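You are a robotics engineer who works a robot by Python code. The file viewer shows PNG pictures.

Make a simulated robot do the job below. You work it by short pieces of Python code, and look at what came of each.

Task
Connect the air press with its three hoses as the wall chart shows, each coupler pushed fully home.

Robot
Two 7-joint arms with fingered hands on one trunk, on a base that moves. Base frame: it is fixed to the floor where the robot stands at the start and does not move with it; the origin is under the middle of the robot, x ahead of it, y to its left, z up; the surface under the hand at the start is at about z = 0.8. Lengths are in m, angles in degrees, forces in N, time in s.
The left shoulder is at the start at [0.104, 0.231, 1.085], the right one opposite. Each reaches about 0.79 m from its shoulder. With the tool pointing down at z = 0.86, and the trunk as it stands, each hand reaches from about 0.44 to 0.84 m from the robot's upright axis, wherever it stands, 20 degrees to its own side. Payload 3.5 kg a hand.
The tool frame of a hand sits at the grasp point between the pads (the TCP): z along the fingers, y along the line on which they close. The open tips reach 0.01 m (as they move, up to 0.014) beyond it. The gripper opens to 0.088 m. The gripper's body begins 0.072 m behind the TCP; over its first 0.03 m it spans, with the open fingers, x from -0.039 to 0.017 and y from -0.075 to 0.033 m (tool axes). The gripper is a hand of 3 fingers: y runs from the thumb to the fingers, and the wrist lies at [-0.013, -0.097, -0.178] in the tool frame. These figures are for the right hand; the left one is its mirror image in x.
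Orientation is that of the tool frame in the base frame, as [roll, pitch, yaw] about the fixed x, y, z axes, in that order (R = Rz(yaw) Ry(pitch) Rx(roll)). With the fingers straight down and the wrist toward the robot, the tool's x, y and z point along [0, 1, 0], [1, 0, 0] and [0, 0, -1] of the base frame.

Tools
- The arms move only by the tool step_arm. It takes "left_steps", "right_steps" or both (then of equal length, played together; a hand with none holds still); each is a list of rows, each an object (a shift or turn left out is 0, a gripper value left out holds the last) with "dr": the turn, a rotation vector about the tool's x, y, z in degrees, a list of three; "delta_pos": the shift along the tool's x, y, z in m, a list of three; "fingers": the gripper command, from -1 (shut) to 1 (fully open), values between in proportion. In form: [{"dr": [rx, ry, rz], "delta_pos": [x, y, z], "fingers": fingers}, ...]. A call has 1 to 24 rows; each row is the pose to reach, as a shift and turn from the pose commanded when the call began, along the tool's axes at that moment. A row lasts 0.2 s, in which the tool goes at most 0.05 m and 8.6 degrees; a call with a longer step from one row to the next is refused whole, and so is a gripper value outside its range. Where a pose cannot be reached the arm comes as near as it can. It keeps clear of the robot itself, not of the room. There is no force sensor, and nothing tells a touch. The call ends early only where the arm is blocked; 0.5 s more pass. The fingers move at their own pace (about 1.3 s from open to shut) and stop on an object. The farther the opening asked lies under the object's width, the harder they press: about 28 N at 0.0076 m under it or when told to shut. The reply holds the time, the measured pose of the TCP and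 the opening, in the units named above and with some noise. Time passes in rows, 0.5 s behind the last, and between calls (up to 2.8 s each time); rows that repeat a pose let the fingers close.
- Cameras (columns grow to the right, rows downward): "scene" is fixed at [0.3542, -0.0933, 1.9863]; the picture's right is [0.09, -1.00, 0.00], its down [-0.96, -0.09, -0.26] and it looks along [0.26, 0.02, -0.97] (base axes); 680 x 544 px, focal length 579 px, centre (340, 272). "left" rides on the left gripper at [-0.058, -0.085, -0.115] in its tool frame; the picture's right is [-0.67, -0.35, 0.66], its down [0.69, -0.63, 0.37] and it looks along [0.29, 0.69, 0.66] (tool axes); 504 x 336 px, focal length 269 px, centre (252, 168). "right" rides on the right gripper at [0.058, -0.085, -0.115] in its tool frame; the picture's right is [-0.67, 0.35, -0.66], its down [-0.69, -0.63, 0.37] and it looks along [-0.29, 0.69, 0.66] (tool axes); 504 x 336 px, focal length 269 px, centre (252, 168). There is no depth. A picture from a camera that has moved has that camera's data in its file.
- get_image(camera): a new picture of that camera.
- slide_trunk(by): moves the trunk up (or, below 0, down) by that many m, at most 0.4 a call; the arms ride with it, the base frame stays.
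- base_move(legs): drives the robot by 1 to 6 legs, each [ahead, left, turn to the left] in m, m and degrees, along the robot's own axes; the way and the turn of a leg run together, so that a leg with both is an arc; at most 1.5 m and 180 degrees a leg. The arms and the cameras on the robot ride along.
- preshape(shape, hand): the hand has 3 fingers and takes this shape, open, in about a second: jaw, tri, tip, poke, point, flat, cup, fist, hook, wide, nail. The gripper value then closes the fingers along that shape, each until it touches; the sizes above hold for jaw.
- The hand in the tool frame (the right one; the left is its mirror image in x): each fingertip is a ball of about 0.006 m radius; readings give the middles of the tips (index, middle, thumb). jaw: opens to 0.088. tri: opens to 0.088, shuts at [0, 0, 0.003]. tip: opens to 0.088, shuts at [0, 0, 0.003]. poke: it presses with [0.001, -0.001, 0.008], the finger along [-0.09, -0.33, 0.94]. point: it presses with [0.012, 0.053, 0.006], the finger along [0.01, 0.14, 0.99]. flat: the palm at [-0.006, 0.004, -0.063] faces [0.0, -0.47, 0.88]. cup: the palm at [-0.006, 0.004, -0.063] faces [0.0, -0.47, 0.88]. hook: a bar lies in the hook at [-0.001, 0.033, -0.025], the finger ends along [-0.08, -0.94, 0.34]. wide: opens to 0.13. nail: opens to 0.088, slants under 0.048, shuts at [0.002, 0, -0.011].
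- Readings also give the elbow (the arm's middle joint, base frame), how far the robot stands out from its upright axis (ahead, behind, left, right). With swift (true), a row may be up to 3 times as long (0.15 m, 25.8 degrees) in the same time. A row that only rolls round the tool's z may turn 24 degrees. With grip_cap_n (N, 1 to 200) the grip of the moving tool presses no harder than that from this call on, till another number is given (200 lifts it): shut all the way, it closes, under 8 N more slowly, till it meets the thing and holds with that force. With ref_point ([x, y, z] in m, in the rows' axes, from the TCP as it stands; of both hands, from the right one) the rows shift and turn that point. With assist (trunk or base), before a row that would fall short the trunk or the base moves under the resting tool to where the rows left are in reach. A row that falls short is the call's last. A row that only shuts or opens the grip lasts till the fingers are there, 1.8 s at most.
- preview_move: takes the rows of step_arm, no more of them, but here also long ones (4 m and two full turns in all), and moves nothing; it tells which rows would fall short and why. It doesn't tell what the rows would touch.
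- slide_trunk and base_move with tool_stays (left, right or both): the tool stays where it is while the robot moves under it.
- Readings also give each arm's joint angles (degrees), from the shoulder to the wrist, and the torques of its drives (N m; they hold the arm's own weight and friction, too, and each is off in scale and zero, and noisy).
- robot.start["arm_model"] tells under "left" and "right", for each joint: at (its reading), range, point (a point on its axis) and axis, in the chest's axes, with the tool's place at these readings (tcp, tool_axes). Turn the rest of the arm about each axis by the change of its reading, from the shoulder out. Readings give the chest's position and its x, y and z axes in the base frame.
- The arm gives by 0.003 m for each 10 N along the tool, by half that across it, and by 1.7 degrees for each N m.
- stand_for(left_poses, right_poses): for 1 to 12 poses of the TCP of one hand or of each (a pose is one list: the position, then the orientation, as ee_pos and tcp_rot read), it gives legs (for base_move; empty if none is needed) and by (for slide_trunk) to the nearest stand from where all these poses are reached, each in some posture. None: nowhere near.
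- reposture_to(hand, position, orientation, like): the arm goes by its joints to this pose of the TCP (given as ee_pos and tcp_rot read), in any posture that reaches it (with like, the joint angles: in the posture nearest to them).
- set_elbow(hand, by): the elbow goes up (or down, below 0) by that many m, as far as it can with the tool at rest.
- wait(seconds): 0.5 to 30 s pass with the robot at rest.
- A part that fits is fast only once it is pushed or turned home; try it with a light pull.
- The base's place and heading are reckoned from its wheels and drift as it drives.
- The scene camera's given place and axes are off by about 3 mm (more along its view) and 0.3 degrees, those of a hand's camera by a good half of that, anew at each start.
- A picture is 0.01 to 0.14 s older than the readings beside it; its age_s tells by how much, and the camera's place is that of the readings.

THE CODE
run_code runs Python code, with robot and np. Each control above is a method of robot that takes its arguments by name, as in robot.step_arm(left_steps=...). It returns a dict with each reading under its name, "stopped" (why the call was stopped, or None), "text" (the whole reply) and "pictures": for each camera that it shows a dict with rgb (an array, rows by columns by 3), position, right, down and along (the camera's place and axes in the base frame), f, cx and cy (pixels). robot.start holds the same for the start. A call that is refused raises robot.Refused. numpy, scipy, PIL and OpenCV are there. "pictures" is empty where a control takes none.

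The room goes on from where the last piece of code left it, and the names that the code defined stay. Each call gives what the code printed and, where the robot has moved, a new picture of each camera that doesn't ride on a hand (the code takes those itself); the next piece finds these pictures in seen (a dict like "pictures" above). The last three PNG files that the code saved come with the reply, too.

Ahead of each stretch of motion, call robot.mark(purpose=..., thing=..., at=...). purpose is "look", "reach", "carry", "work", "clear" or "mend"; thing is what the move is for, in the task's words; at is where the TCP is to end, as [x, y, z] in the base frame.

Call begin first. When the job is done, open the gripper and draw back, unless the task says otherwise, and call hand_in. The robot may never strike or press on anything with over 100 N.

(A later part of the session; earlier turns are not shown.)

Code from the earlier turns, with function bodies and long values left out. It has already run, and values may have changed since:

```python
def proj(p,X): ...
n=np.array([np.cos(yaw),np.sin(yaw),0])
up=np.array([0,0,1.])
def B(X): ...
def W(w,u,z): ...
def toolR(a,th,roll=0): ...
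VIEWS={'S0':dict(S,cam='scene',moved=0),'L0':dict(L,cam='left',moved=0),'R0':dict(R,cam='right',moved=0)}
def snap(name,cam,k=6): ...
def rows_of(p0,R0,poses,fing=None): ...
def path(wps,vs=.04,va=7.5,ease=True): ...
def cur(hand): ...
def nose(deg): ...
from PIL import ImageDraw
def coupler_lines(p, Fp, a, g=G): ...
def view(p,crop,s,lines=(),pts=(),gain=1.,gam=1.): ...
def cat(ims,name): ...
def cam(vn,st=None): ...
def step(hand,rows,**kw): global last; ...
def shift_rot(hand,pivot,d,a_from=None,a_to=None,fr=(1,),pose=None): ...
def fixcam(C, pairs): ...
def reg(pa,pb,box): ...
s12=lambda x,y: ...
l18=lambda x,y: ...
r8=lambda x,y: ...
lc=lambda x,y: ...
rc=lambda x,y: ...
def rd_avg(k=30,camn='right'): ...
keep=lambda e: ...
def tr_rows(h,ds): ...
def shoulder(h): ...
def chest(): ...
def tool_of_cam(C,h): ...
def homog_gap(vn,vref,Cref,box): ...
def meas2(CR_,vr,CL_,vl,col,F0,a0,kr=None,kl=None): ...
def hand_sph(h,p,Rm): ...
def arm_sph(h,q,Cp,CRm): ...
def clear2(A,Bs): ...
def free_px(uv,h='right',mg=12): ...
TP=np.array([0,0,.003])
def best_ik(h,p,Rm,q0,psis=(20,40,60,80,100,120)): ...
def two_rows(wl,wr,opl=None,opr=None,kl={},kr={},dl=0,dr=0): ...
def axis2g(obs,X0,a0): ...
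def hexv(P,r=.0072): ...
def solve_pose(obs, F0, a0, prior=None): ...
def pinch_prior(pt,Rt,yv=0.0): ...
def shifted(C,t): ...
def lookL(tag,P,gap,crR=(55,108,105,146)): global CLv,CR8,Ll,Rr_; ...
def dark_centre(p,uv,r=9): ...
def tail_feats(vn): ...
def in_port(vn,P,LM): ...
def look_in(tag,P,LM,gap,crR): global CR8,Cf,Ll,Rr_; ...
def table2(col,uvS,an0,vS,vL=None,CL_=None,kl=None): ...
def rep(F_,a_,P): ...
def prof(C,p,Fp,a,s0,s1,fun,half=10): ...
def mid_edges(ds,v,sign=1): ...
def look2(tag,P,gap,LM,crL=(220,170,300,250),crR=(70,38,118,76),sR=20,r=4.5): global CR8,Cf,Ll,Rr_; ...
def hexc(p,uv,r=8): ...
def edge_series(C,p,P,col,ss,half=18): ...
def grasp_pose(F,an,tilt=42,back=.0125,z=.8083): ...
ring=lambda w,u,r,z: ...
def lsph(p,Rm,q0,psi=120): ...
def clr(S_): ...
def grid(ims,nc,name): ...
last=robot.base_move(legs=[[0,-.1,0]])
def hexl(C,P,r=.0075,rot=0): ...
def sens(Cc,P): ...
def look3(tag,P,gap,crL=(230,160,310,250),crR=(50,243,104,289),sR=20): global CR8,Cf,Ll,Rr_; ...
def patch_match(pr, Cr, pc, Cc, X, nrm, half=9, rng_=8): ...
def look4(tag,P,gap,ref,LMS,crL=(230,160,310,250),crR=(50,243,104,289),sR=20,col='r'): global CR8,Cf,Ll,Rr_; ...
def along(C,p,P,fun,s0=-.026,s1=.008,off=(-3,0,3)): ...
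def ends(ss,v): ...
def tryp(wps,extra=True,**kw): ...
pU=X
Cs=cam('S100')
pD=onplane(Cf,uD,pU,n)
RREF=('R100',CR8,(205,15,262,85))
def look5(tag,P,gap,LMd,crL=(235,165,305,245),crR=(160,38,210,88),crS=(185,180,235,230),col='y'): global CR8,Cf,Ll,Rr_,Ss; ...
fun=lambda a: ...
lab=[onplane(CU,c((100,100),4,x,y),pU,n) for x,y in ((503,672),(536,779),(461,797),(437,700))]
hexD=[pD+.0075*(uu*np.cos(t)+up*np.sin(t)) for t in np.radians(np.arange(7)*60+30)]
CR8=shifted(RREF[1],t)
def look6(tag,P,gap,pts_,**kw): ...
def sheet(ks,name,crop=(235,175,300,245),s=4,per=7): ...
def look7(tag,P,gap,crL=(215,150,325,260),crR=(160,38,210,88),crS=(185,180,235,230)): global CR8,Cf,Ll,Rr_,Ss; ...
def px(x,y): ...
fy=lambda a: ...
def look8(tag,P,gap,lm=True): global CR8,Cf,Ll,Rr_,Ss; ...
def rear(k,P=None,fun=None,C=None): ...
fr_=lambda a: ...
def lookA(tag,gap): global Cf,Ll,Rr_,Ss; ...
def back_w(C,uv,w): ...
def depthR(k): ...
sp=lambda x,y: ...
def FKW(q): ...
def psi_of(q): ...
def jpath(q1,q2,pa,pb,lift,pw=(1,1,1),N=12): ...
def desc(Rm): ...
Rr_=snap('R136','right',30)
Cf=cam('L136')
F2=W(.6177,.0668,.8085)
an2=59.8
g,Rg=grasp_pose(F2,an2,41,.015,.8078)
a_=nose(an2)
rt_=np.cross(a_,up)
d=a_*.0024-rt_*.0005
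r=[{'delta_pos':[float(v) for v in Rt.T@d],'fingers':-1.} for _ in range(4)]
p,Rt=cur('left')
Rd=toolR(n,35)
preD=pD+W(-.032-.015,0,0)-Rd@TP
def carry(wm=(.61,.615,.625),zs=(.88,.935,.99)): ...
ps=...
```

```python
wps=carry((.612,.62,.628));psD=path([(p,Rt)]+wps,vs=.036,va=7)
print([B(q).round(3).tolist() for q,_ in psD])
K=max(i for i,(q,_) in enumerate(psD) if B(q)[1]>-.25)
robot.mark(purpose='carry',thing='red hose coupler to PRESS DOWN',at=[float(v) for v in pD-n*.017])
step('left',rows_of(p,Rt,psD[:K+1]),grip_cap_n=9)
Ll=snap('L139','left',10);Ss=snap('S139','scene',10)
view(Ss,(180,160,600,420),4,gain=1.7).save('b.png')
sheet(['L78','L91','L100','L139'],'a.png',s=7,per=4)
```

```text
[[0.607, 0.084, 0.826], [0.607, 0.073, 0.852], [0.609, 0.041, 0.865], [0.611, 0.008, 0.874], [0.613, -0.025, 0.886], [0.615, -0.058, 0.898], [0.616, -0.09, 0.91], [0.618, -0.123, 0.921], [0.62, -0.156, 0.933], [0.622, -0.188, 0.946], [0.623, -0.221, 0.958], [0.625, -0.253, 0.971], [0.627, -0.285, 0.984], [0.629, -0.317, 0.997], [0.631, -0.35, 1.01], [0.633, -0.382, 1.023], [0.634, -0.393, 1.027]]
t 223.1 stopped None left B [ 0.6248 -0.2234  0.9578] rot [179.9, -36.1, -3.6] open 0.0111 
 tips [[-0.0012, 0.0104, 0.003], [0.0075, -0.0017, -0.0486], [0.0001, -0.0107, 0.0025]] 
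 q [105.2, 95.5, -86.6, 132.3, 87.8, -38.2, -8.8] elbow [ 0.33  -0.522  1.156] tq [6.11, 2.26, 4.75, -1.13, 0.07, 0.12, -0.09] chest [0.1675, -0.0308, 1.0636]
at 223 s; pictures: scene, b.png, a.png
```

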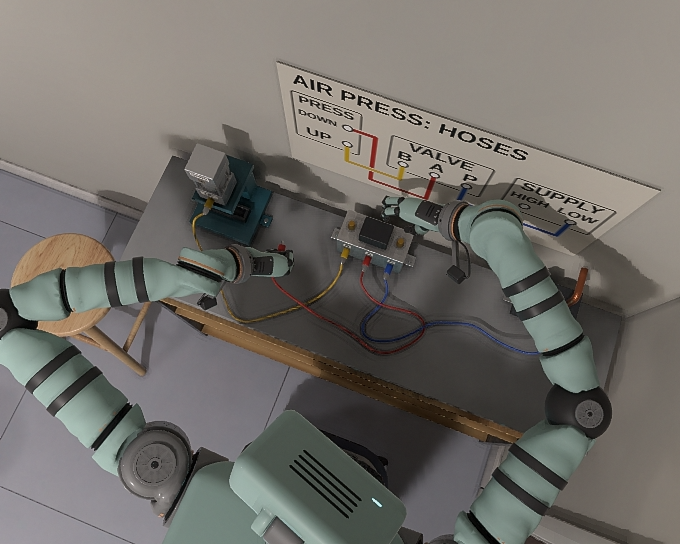

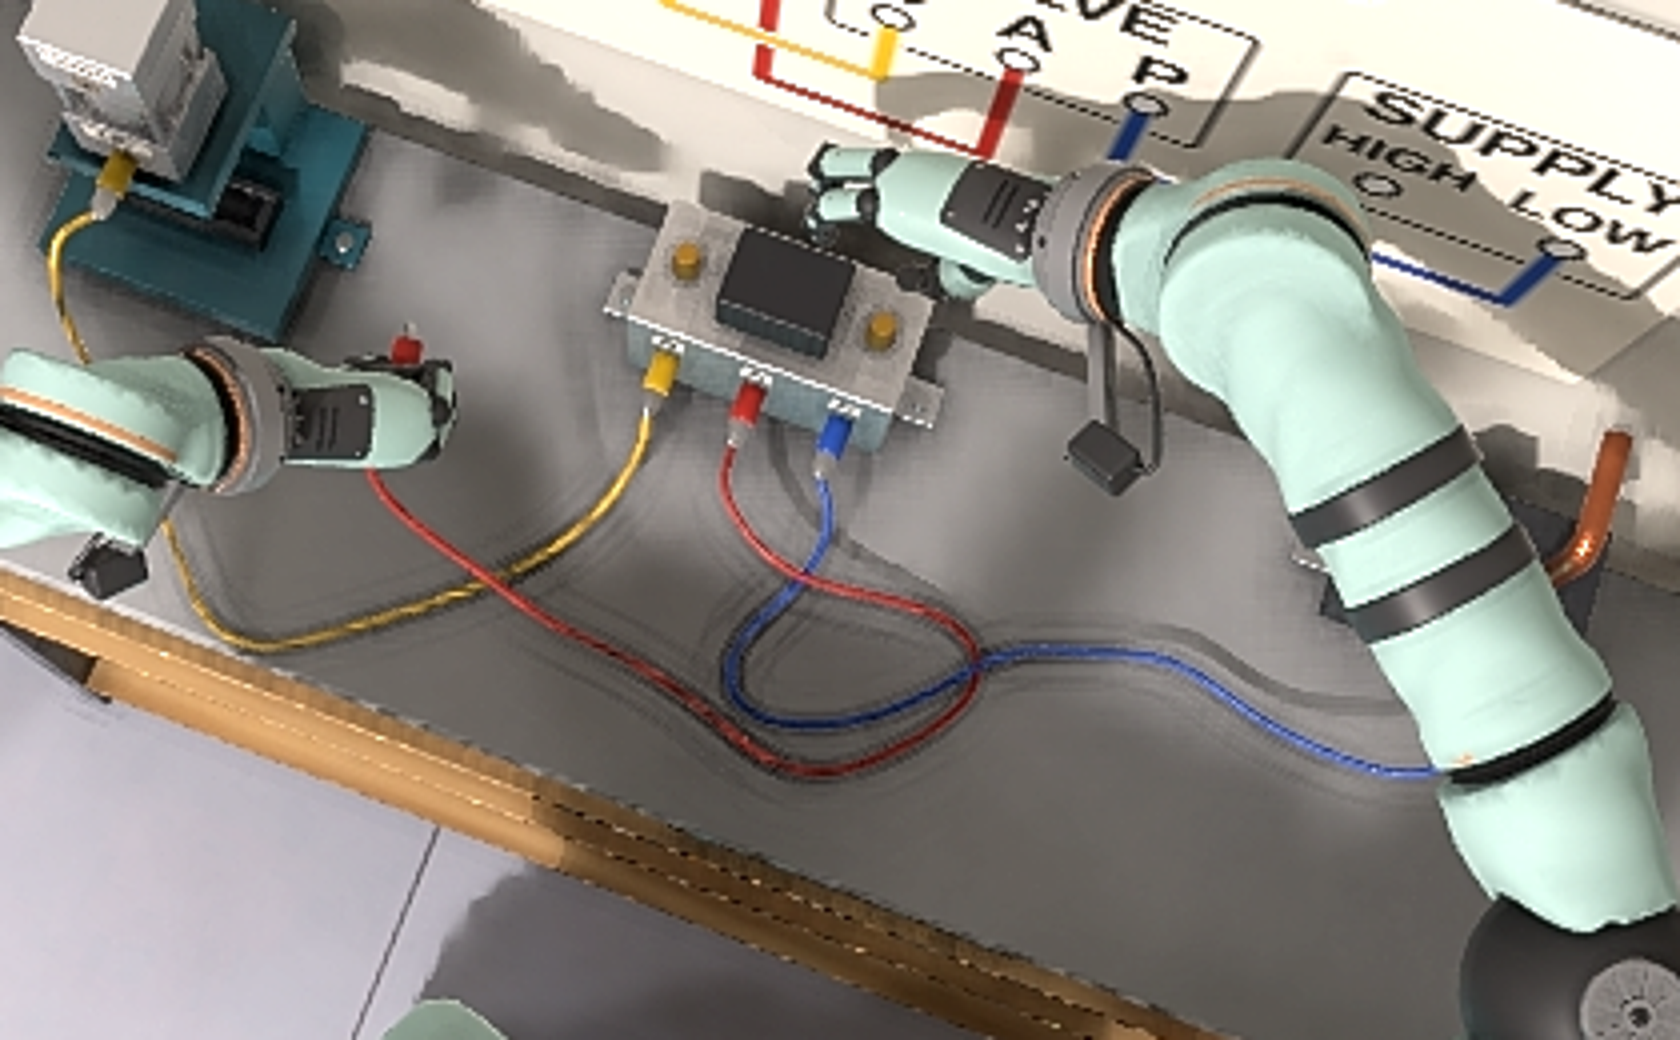

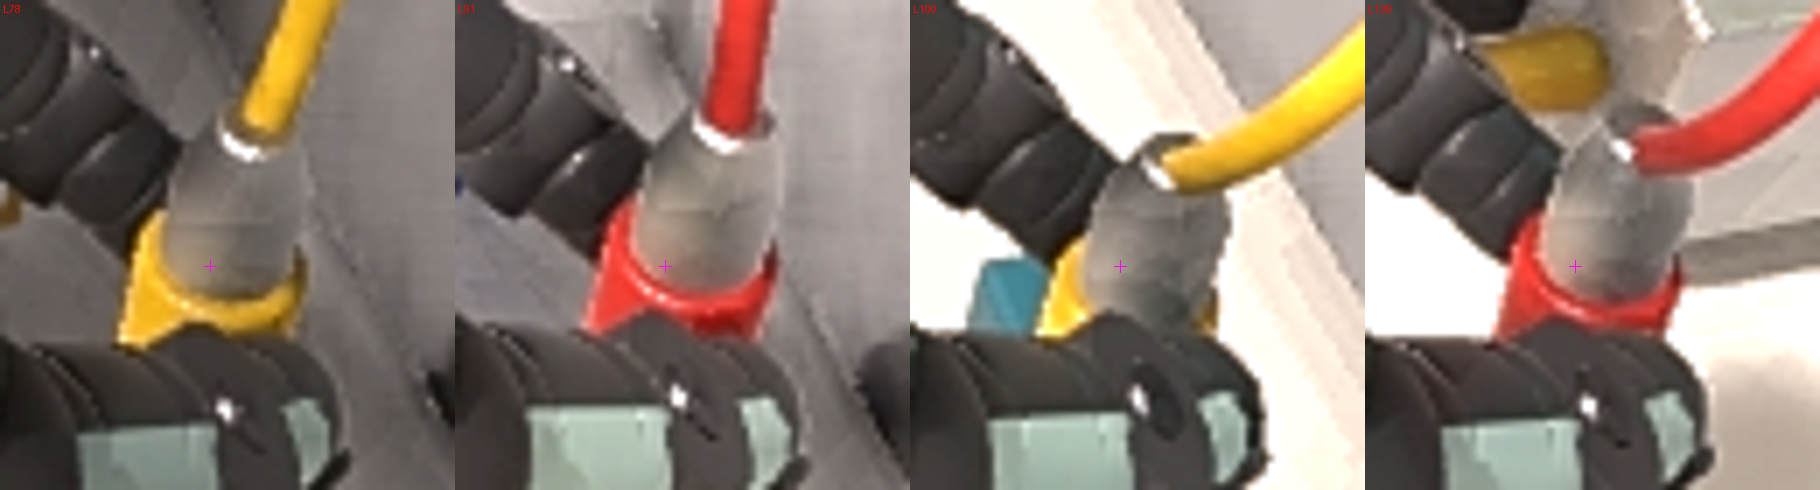

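```python
Rd=toolR(n,33.5);preD=pD+W(-.03-.014,0,0.001)-Rd@TP
p0,R0_=psD[K]
ps=path([(p0,R0_),(W(.629,-.32,.998),toolR(nose(3),34.5)),(preD,Rd)],vs=.034,va=7)
rows=rows_of(p0,R0_,ps);assert 'every row' in robot.preview_move(left_steps=rows)['text']
step('left',rows)
def lookD(tag,gap,crL=(215,165,315,275),lm=None):
    global Rr_,Ll,Cf,CR8,Ss
    Rr_=snap('R'+tag,'right',30);Ll=snap('L'+tag,'left',10);Ss=snap('S'+tag,'scene',20);Cf=cam('L'+tag)
    t=reg(VIEWS[RREF[0]],Rr_,RREF[2]);CR8=shifted(RREF[1],t);Fm=pD-n*gap
    tp_,Rc=tool_of_cam(Cf,'left')
    print('reg',t.round(2),'tcp-port',B(tp_-pD).round(4),'raw',B(cur('left')[0]-pD).round(4),'tips',[B(tp_+Rc@np.array(last['left_fingertips'][i])-pD).round(4) for i in (0,2)])
    cs=proj(Cs,pD-n*.015).astype(int)
    cat([view(Ll,crL,6,coupler_lines(Cf,Fm,n)+[proj(Cf,np.array(hexD))],pts=[proj(Cf,Fm-n*.0326),proj(Cf,Fm-n*.0191)],gain=1.5),view(Rr_,(185,0,240,55),12,coupler_lines(CR8,Fm,n),pts=[proj(CR8,pD)],gain=1.7),view(Ss,(cs[0]-25,cs[1]-27,cs[0]+25,cs[1]+28),12,coupler_lines(Cs,Fm,n),pts=[proj(Cs,pD)],gain=1.6)],'a.png')
    view(Ll,(0,0,504,336),3,[proj(Cf,np.array(lab)),proj(Cf,np.array(hexD))]+coupler_lines(Cf,pU,n),gain=1.4).save('b.png')
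lookD('140',.03)
```

```text
t 225.3 stopped None left B [ 0.6352 -0.3954  1.0285] rot [179.8, -33.4, -15.4] open 0.0095 
 tips [[0.0, 0.0118, 0.0029], [0.0075, -0.0017, -0.0486], [0.0001, -0.0107, 0.0025]] 
 q [102.0, 109.3, -81.0, 101.6, 160.2, -66.8, -78.4] elbow [ 0.257 -0.533  1.162] tq [5.37, 2.59, 5.53, -1.44, 0.34, 0.05, -0.06] chest [0.1677, -0.0307, 1.0635]
reg [ 0.03 -0.02] tcp-port [-0.047  -0.0021  0.0029] raw [-0.0473 -0.0024  0.0035] tips [array([-0.0454,  0.0097,  0.0005]), array([-0.0455, -0.0128,  0.0008])]
at 225 s; pictures: scene, a.png, b.png
```

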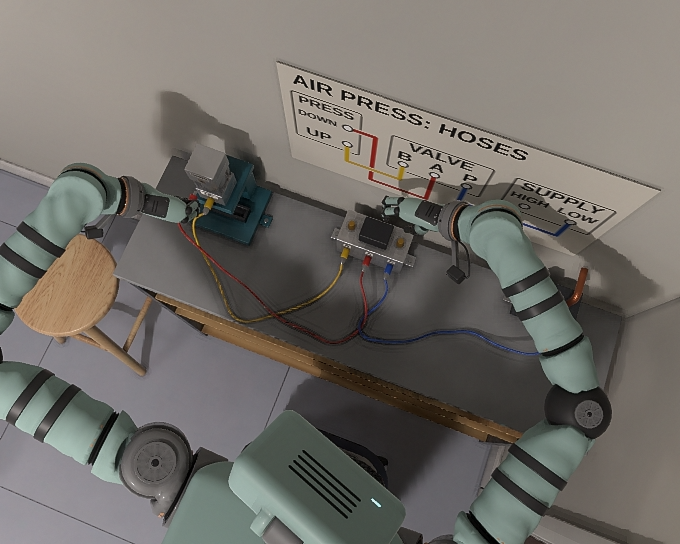

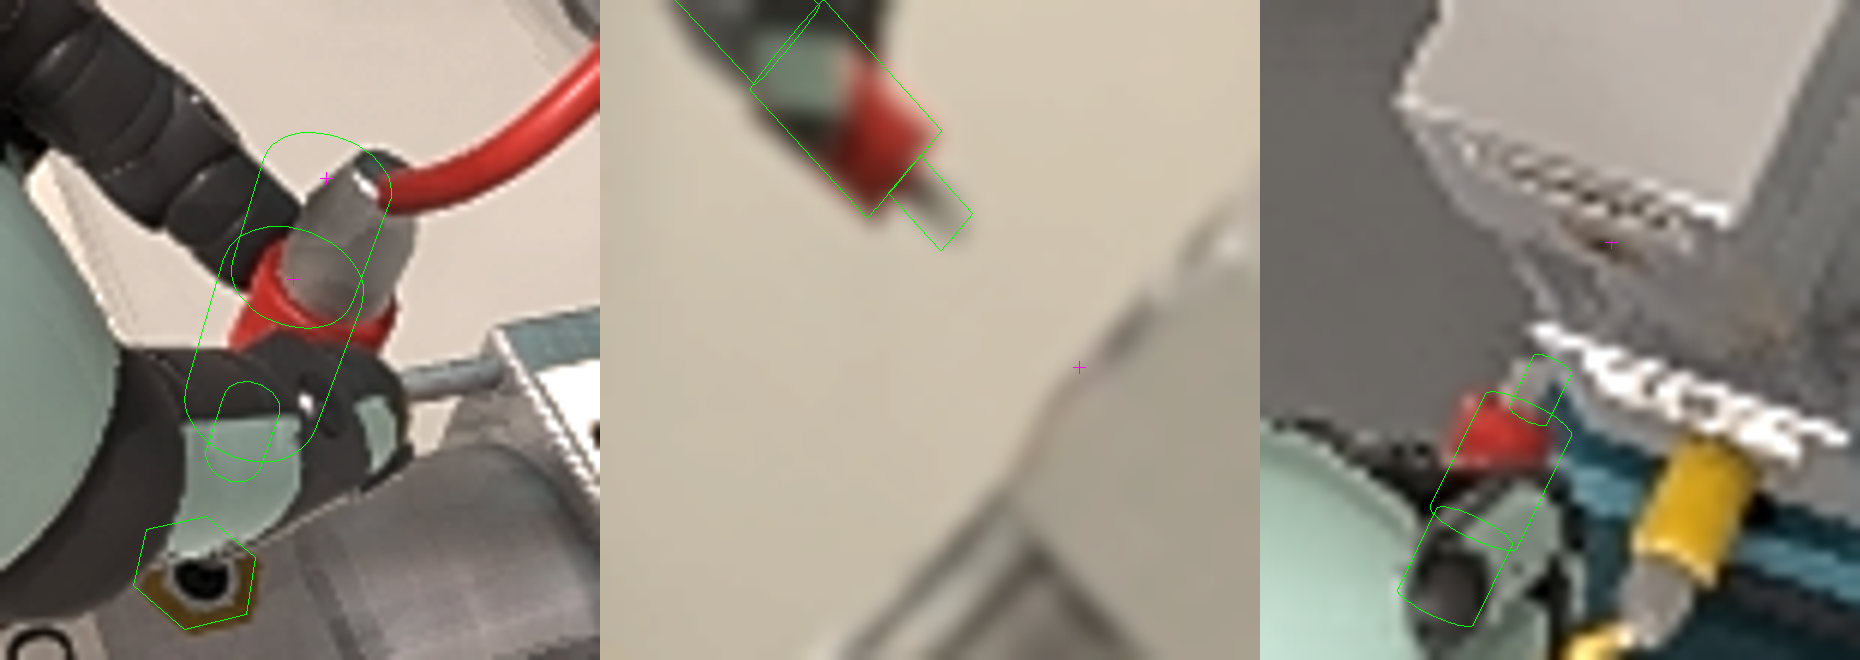

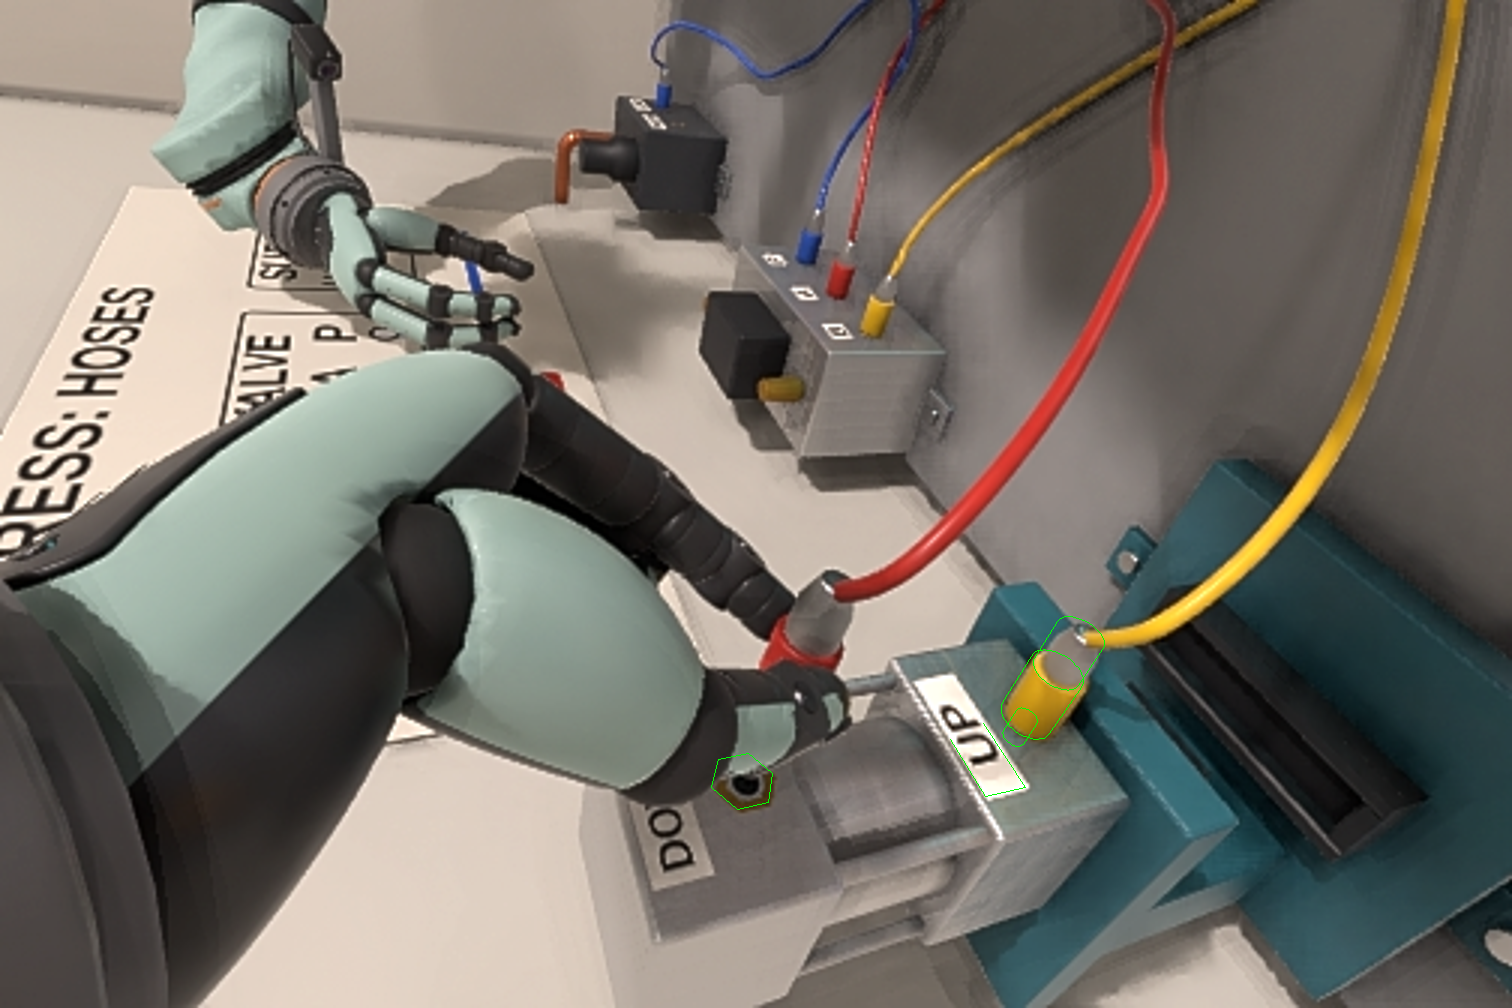

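```python
C0=cam('L140');hc=dark_centre(Ll,proj(C0,pD)+[1,1],r=6.5);print(hc,proj(C0,pD))
Cf=fixcam(C0,[(pD,hc)])
def gridv(p,crop,s,lines=(),pts=(),gain=1.5):
    im=view(p,crop,s,lines,pts,gain);d=ImageDraw.Draw(im)
    for x in range(crop[0],crop[2]):
        if x%5==0:d.line([((x-crop[0])*s,0),((x-crop[0])*s,8)],fill=(255,255,0));d.text(((x-crop[0])*s+2,8),str(x),fill=(255,255,0))
    for y in range(crop[1],crop[3]):
        if y%5==0:d.line([(0,(y-crop[1])*s),(8,(y-crop[1])*s)],fill=(255,255,0));d.text((9,(y-crop[1])*s),str(y),fill=(255,255,0))
    return im
cat([gridv(Ll,(250,185,290,230),16),gridv(Rr_,(195,0,225,28),22,gain=1.4),gridv(Ss,(178,184,202,208),24,gain=1.6)],'a.png')
cat([gridv(Ll,(235,248,262,275),24,[proj(Cf,np.array(hexD))],[hc],gain=2),gridv(Ss,(190,165,215,190),24,pts=[proj(Cs,pD)],gain=1.8),gridv(Rr_,(212,18,238,44),24,pts=[proj(CR8,pD)],gain=1.5)],'b.png')
print(sens(Cf,pD-n*.045),sens(CR8,pD-n*.03),sens(Cs,pD-n*.03))
```

```text
[248.6014 263.0223] [247.6301 260.2034]
cam fix mm [-0.6 -1.4  0.5] [ 0.07 -0.03  0.01] res [-0.  -0.1]
[[-0.    1.04  1.39]
 [ 1.2  -1.03  0.74]] [[ 0.    0.13 -0.68]
 [ 0.74  0.01 -0.09]] [[ 0.    0.54 -0.21]
 [ 0.54  0.05  0.14]]
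at 225 s; pictures: a.png, b.png
```

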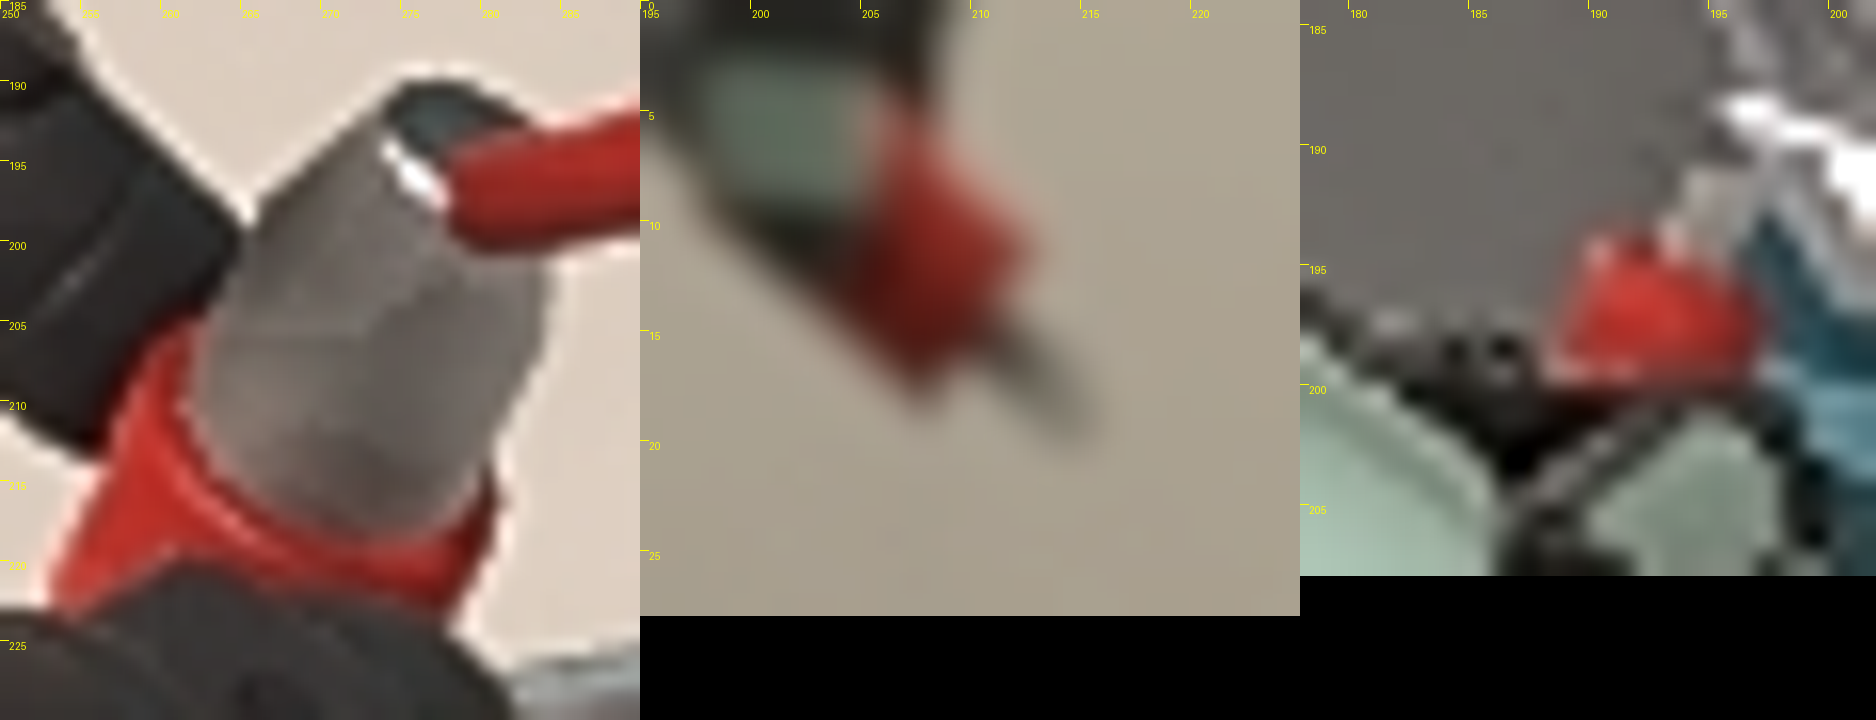

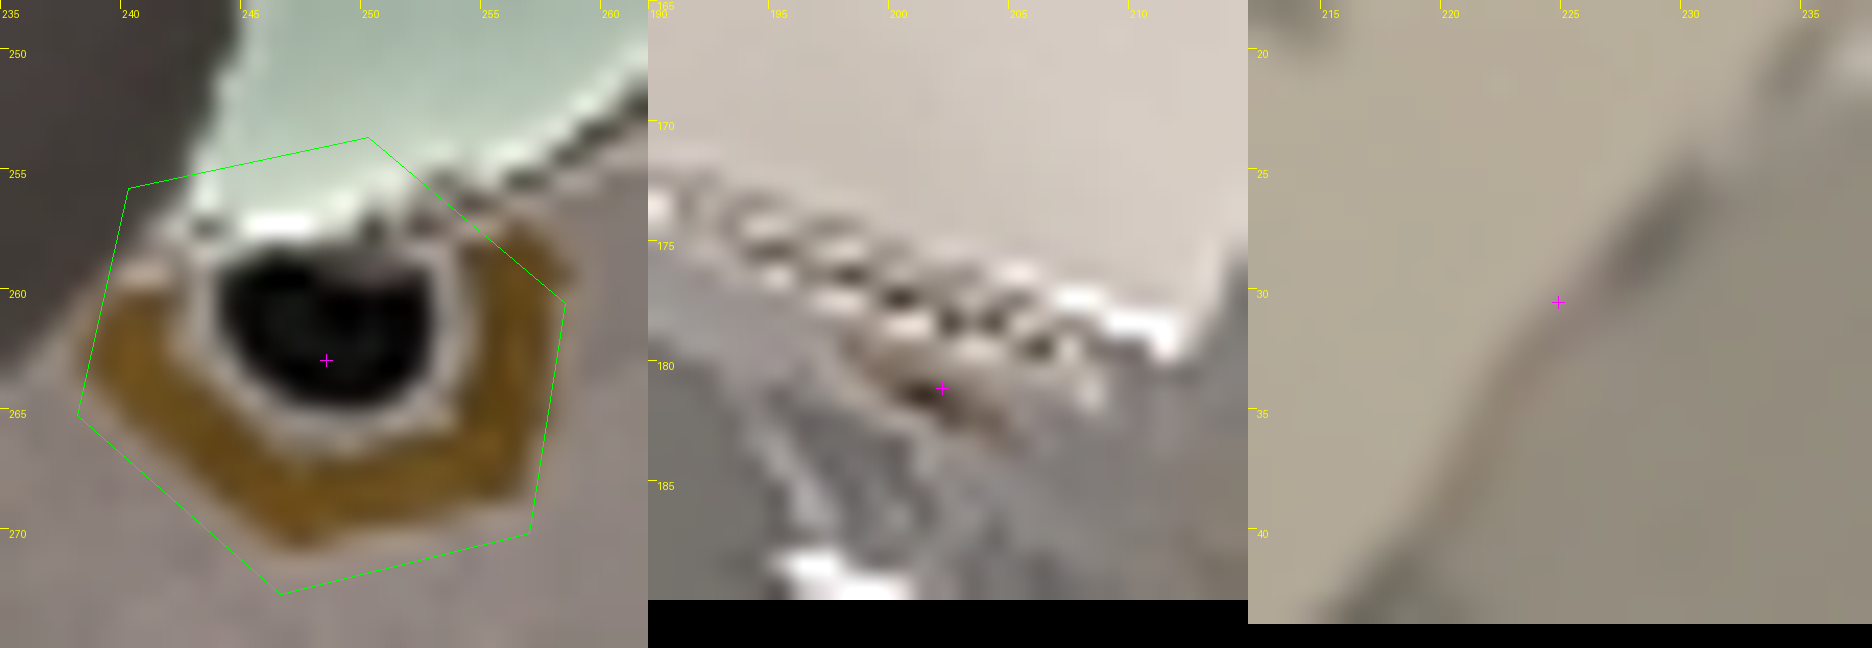

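```python
Cf=fixcam(C0,[(pD,np.array([248.45,261.0]))])
for nm,Cc,pp in (('R',CR8,Rr_),('S',Cs,Ss)):
    print(nm,'UP across',[round(float(np.mean(mid_edges(*prof(Cc,pp,pU,n,s-.001,s+.001,fy,half=8)[:2],1))),2) for s in (-.016,-.012,-.008,-.004)],ends(*along(Cc,pp,pU,fy,s0=-.03)))
Fm=pD-n*.03
for nm,Cc,pp in (('R',CR8,Rr_),('S',Cs,Ss)):
    print(nm,'red across',[round(float(np.mean(mid_edges(*prof(Cc,pp,Fm,n,s-.0007,s+.0007,fr_,half=9)[:2],1))),2) for s in (-.007,-.005,-.003)])
gr=lambda a:-a.mean(2)
print('R nipple',[round(float(np.mean(mid_edges(*prof(CR8,Rr_,Fm,n,s-.0007,s+.0007,gr,half=5)[:2],1))),2) for s in (.003,.005,.007)])
print('L',edge_series(Cf,Ll,Fm,'r',(-.017,-.015,-.013),half=22))
CsD=shifted(Cs,np.array([-.55,.05]));print(proj(CsD,pD),proj(Cs,pD))
tp_,Rc=tool_of_cam(Cf,'left')
obs=[(Cf,-.0191,np.array([270.3,211.5]),.4,1.),(Cf,-.0326,np.array([278.5,195.]),.6,2.),(CR8,0,np.array([210.4,15.]),.3,.5),(CR8,.0088,np.array([215.2,20.]),.25,1.),(CsD,0,np.array([193.9,195.]),.2,.8),(CsD,.0088,np.array([195.8,191.2]),.3,1.)]
for pr in (None,lambda F_,a:[(a@Rc[:,1])/.04,((F_-a*.014-tp_)@Rc[:,1]-.0005)/.001]):
    Fr,ar=solve_pose(obs,Fm,n,pr);print(B(Fr-pD).round(4),B(ar).round(3),'tip',B(Fr+ar*.0088-pD).round(4),'pinch',B(Fr-ar*.0145-pD).round(4))
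print('tips',[B(tp_+Rc@np.array(last['left_fingertips'][i])-pD).round(4) for i in (0,2)])
cat([gridv(Ll,(250,185,290,230),14,coupler_lines(Cf,Fr,ar)),gridv(Rr_,(195,0,225,28),22,coupler_lines(CR8,Fr,ar),gain=1.4),gridv(Ss,(178,184,202,208),24,coupler_lines(CsD,Fr,ar),gain=1.6)],'a.png')
```

```text
cam fix mm [-0.5 -0.4  0.1] [ 0.02 -0.02  0.01] res [-0. -0.]
R UP across [-0.59, -0.63, -0.69, -0.74] (np.float64(-20.0), np.float64(-0.2))
S UP across [-0.24, -0.26, -0.25, -0.22] (np.float64(-20.0), np.float64(-0.0))
R red across [-1.9, 0.1, 0.23]
S red across [-2.26, -1.01, -1.03]
R nipple [0.03, -0.04, -0.09]
L [[-17.   -16.54   7.51  -4.52]
 [-15.   -16.21   7.26  -4.48]
 [-13.    -6.69   7.46   0.38]]
[201.74   181.2535] [202.29   181.2035]
res [ 1.3  1.1  0.2 -1.2 -0.6 -0.8 -0.8  1.1 -0.7 -1.3  0.   0.6]
[-0.03   -0.0019 -0.0012] [ 0.993 -0.056  0.101] tip [-0.0213 -0.0024 -0.0003] pinch [-0.0444 -0.0011 -0.0027]
res [ 1.5  1.1  0.4 -1.  -0.8 -0.7 -0.9  1.  -0.7 -1.4 -0.   0.3 -1.  -0.2]
[-0.0301 -0.0019 -0.0011] [ 0.995 -0.04   0.093] tip [-0.0214 -0.0022 -0.0003] pinch [-0.0446 -0.0013 -0.0025]
tips [array([-0.0455,  0.0102,  0.0009]), array([-0.0457, -0.0123,  0.0012])]
at 225 s; pictures: a.png
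```

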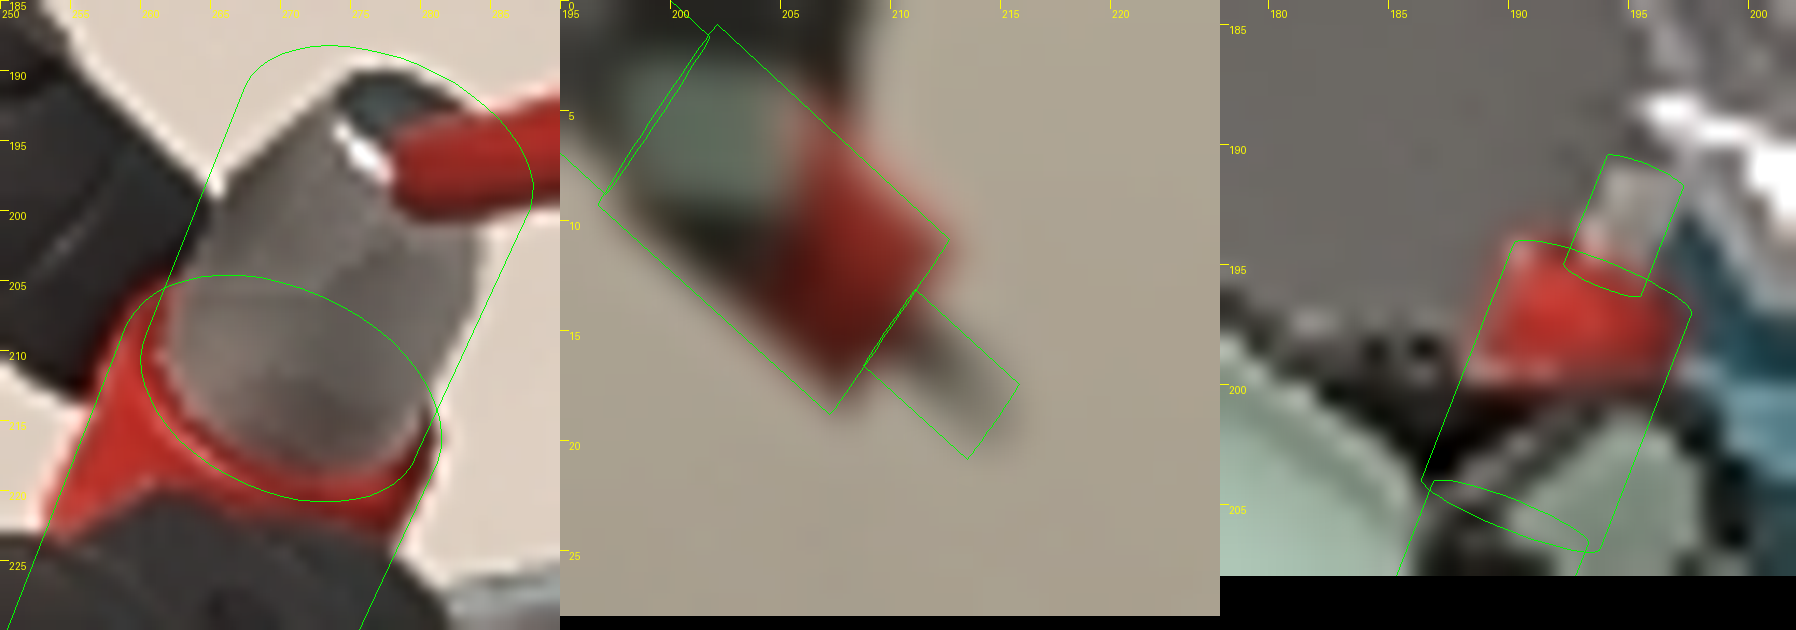

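```python
def eperp(C,P):
    t=proj(C,P+n*.001)-proj(C,P);t/=np.linalg.norm(t);return np.array([-t[1],t[0]])
eR=eperp(CR8,pD);eS=eperp(Cs,pD)
for bR,bS in ((-.6,-.25),(-.3,-.45),(-.45,-.35)):
    CRD=shifted(CR8,eR*bR);CsD=shifted(Cs,eS*bS)
    obs=[(Cf,-.0191,np.array([270.6,211.5]),.3,1.),(Cf,-.0326,np.array([277.9,194.3]),.4,2.),(CRD,0,np.array([210.4,15.]),.4,.5),
     (CRD,-.003,proj(CR8,Fm-n*.003)+eR*.2,.25,50),(CRD,.003,proj(CR8,Fm+n*.003)+eR*.03,.15,50),(CRD,.007,proj(CR8,Fm+n*.007)-eR*.09,.15,50),
     (CsD,-.004,proj(Cs,Fm-n*.004)-eS*1.02,.15,50),(CsD,0,np.array([193.9,195.]),.3,.8),(CsD,.0088,np.array([195.8,191.2]),.3,1.)]
    Fr,ar=solve_pose(obs,Fm,n,lambda F_,a:[(a@Rc[:,1])/.04,((F_-a*.014-tp_)@Rc[:,1]-.0005)/.001]);print(B(Fr-pD).round(4),B(ar).round(3),'tip',B(Fr+ar*.0088-pD).round(4),'pinch',B(Fr-ar*.0145-pD).round(4))
```

```text
res [ 1.4  0.9  0.5 -0.7 -1.1  0.3 -0.  -0.6 -0.   0.  -0.   0.6 -0.  -0.3
 -0.7 -1.4 -0.  -0.1 -1.2 -0.5]
[-0.0305 -0.0022 -0.0016] [ 0.996 -0.051  0.068] tip [-0.0217 -0.0027 -0.001 ] pinch [-0.0449 -0.0015 -0.0026]
res [ 1.3  0.1  0.4 -0.1 -1.1  0.1 -0.  -1.  -0.  -0.2 -0.   0.7 -0.   0.2
 -0.6 -1.2  0.1  0.  -1.  -0.2]
[-0.0304 -0.0018 -0.0012] [ 0.995 -0.04   0.087] tip [-0.0217 -0.0022 -0.0004] pinch [-0.0449 -0.0012 -0.0025]
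res [ 1.3  0.5  0.4 -0.4 -1.1  0.2 -0.  -0.8 -0.  -0.1 -0.   0.7 -0.  -0.
 -0.7 -1.3  0.  -0.  -1.1 -0.3]
[-0.0304 -0.002  -0.0014] [ 0.996 -0.045  0.077] tip [-0.0217 -0.0024 -0.0007] pinch [-0.0449 -0.0014 -0.0025]
at 225 s; pictures: none, as the robot has not moved
```

```python
tipD=Fr+ar*.0088
a_to=ar.copy();a_to=nose(-.5)*np.cos(np.radians(3.))+up*np.sin(np.radians(3.))
d=pD-n*.0025+up*(-.0002)-tipD
rows=shift_rot('left',tipD,d,ar,a_to,fr=((.5,.3),(.9,.65),(1,.9),(1,1)))
print(robot.preview_move(left_steps=rows)['text'][:80])
step('left',rows)
lookD('141',.0113)
def measD(gap):
    Fm=pD-n*gap
    for nm,Cc,pp,b in (('R',CR8,Rr_,-.45),('S',Cs,Ss,-.35)):
        print(nm,'red across',[round(float(np.mean(mid_edges(*prof(Cc,pp,Fm,n,s-.0007,s+.0007,fr_,half=8)[:2],1)))-b,2) for s in (-.007,-.005,-.003)],'front',ends(*along(Cc,pp,Fm,fr_,s0=-.03))[1])
    if gap>.007:print('R nipple',[round(float(np.mean(mid_edges(*prof(CR8,Rr_,Fm,n,s-.0007,s+.0007,gr,half=4.5)[:2],1)))+.45,2) for s in (.003,.005)])
measD(.0113)
cat([gridv(Ll,(250,185,290,230),14,coupler_lines(Cf,pD-n*.0113,n)),gridv(Rr_,(205,10,235,38),22,coupler_lines(CRD,pD-n*.0113,n),gain=1.4),gridv(Ss,(186,174,210,198),24,coupler_lines(CsD,pD-n*.0113,n),gain=1.6)],'c.png')
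```

```text
every row is in reach
left fingertips at the last pose, as now bent (base frame)
t 227.4 stopped None left B [ 0.6566 -0.3924  1.0294] rot [-179.9, -31.9, -18.5] open 0.0117 
 tips [[0.0, 0.0118, 0.0029], [0.0067, -0.0025, -0.0473], [0.0001, -0.0107, 0.0025]] 
 q [107.0, 103.8, -86.0, 94.7, 163.0, -72.0, -79.3] elbow [ 0.29  -0.53   1.164] tq [5.69, 2.42, 5.1, -0.83, 0.36, 0.22, -0.1] chest [0.1681, -0.0314, 1.0642]
reg [ 0.03 -0.16] tcp-port [-0.0289  0.      0.0041] raw [-0.0259  0.0006  0.0044] tips [array([-0.0279,  0.0119,  0.0016]), array([-0.0269, -0.0106,  0.0021])]
R red across [-1.94, -0.08, -0.06] front -10.0
S red across [-1.38, -1.17, 0.3] front -10.0
R nipple [-0.09, -0.17]
at 227 s; pictures: scene, a.png, b.png, c.png
```

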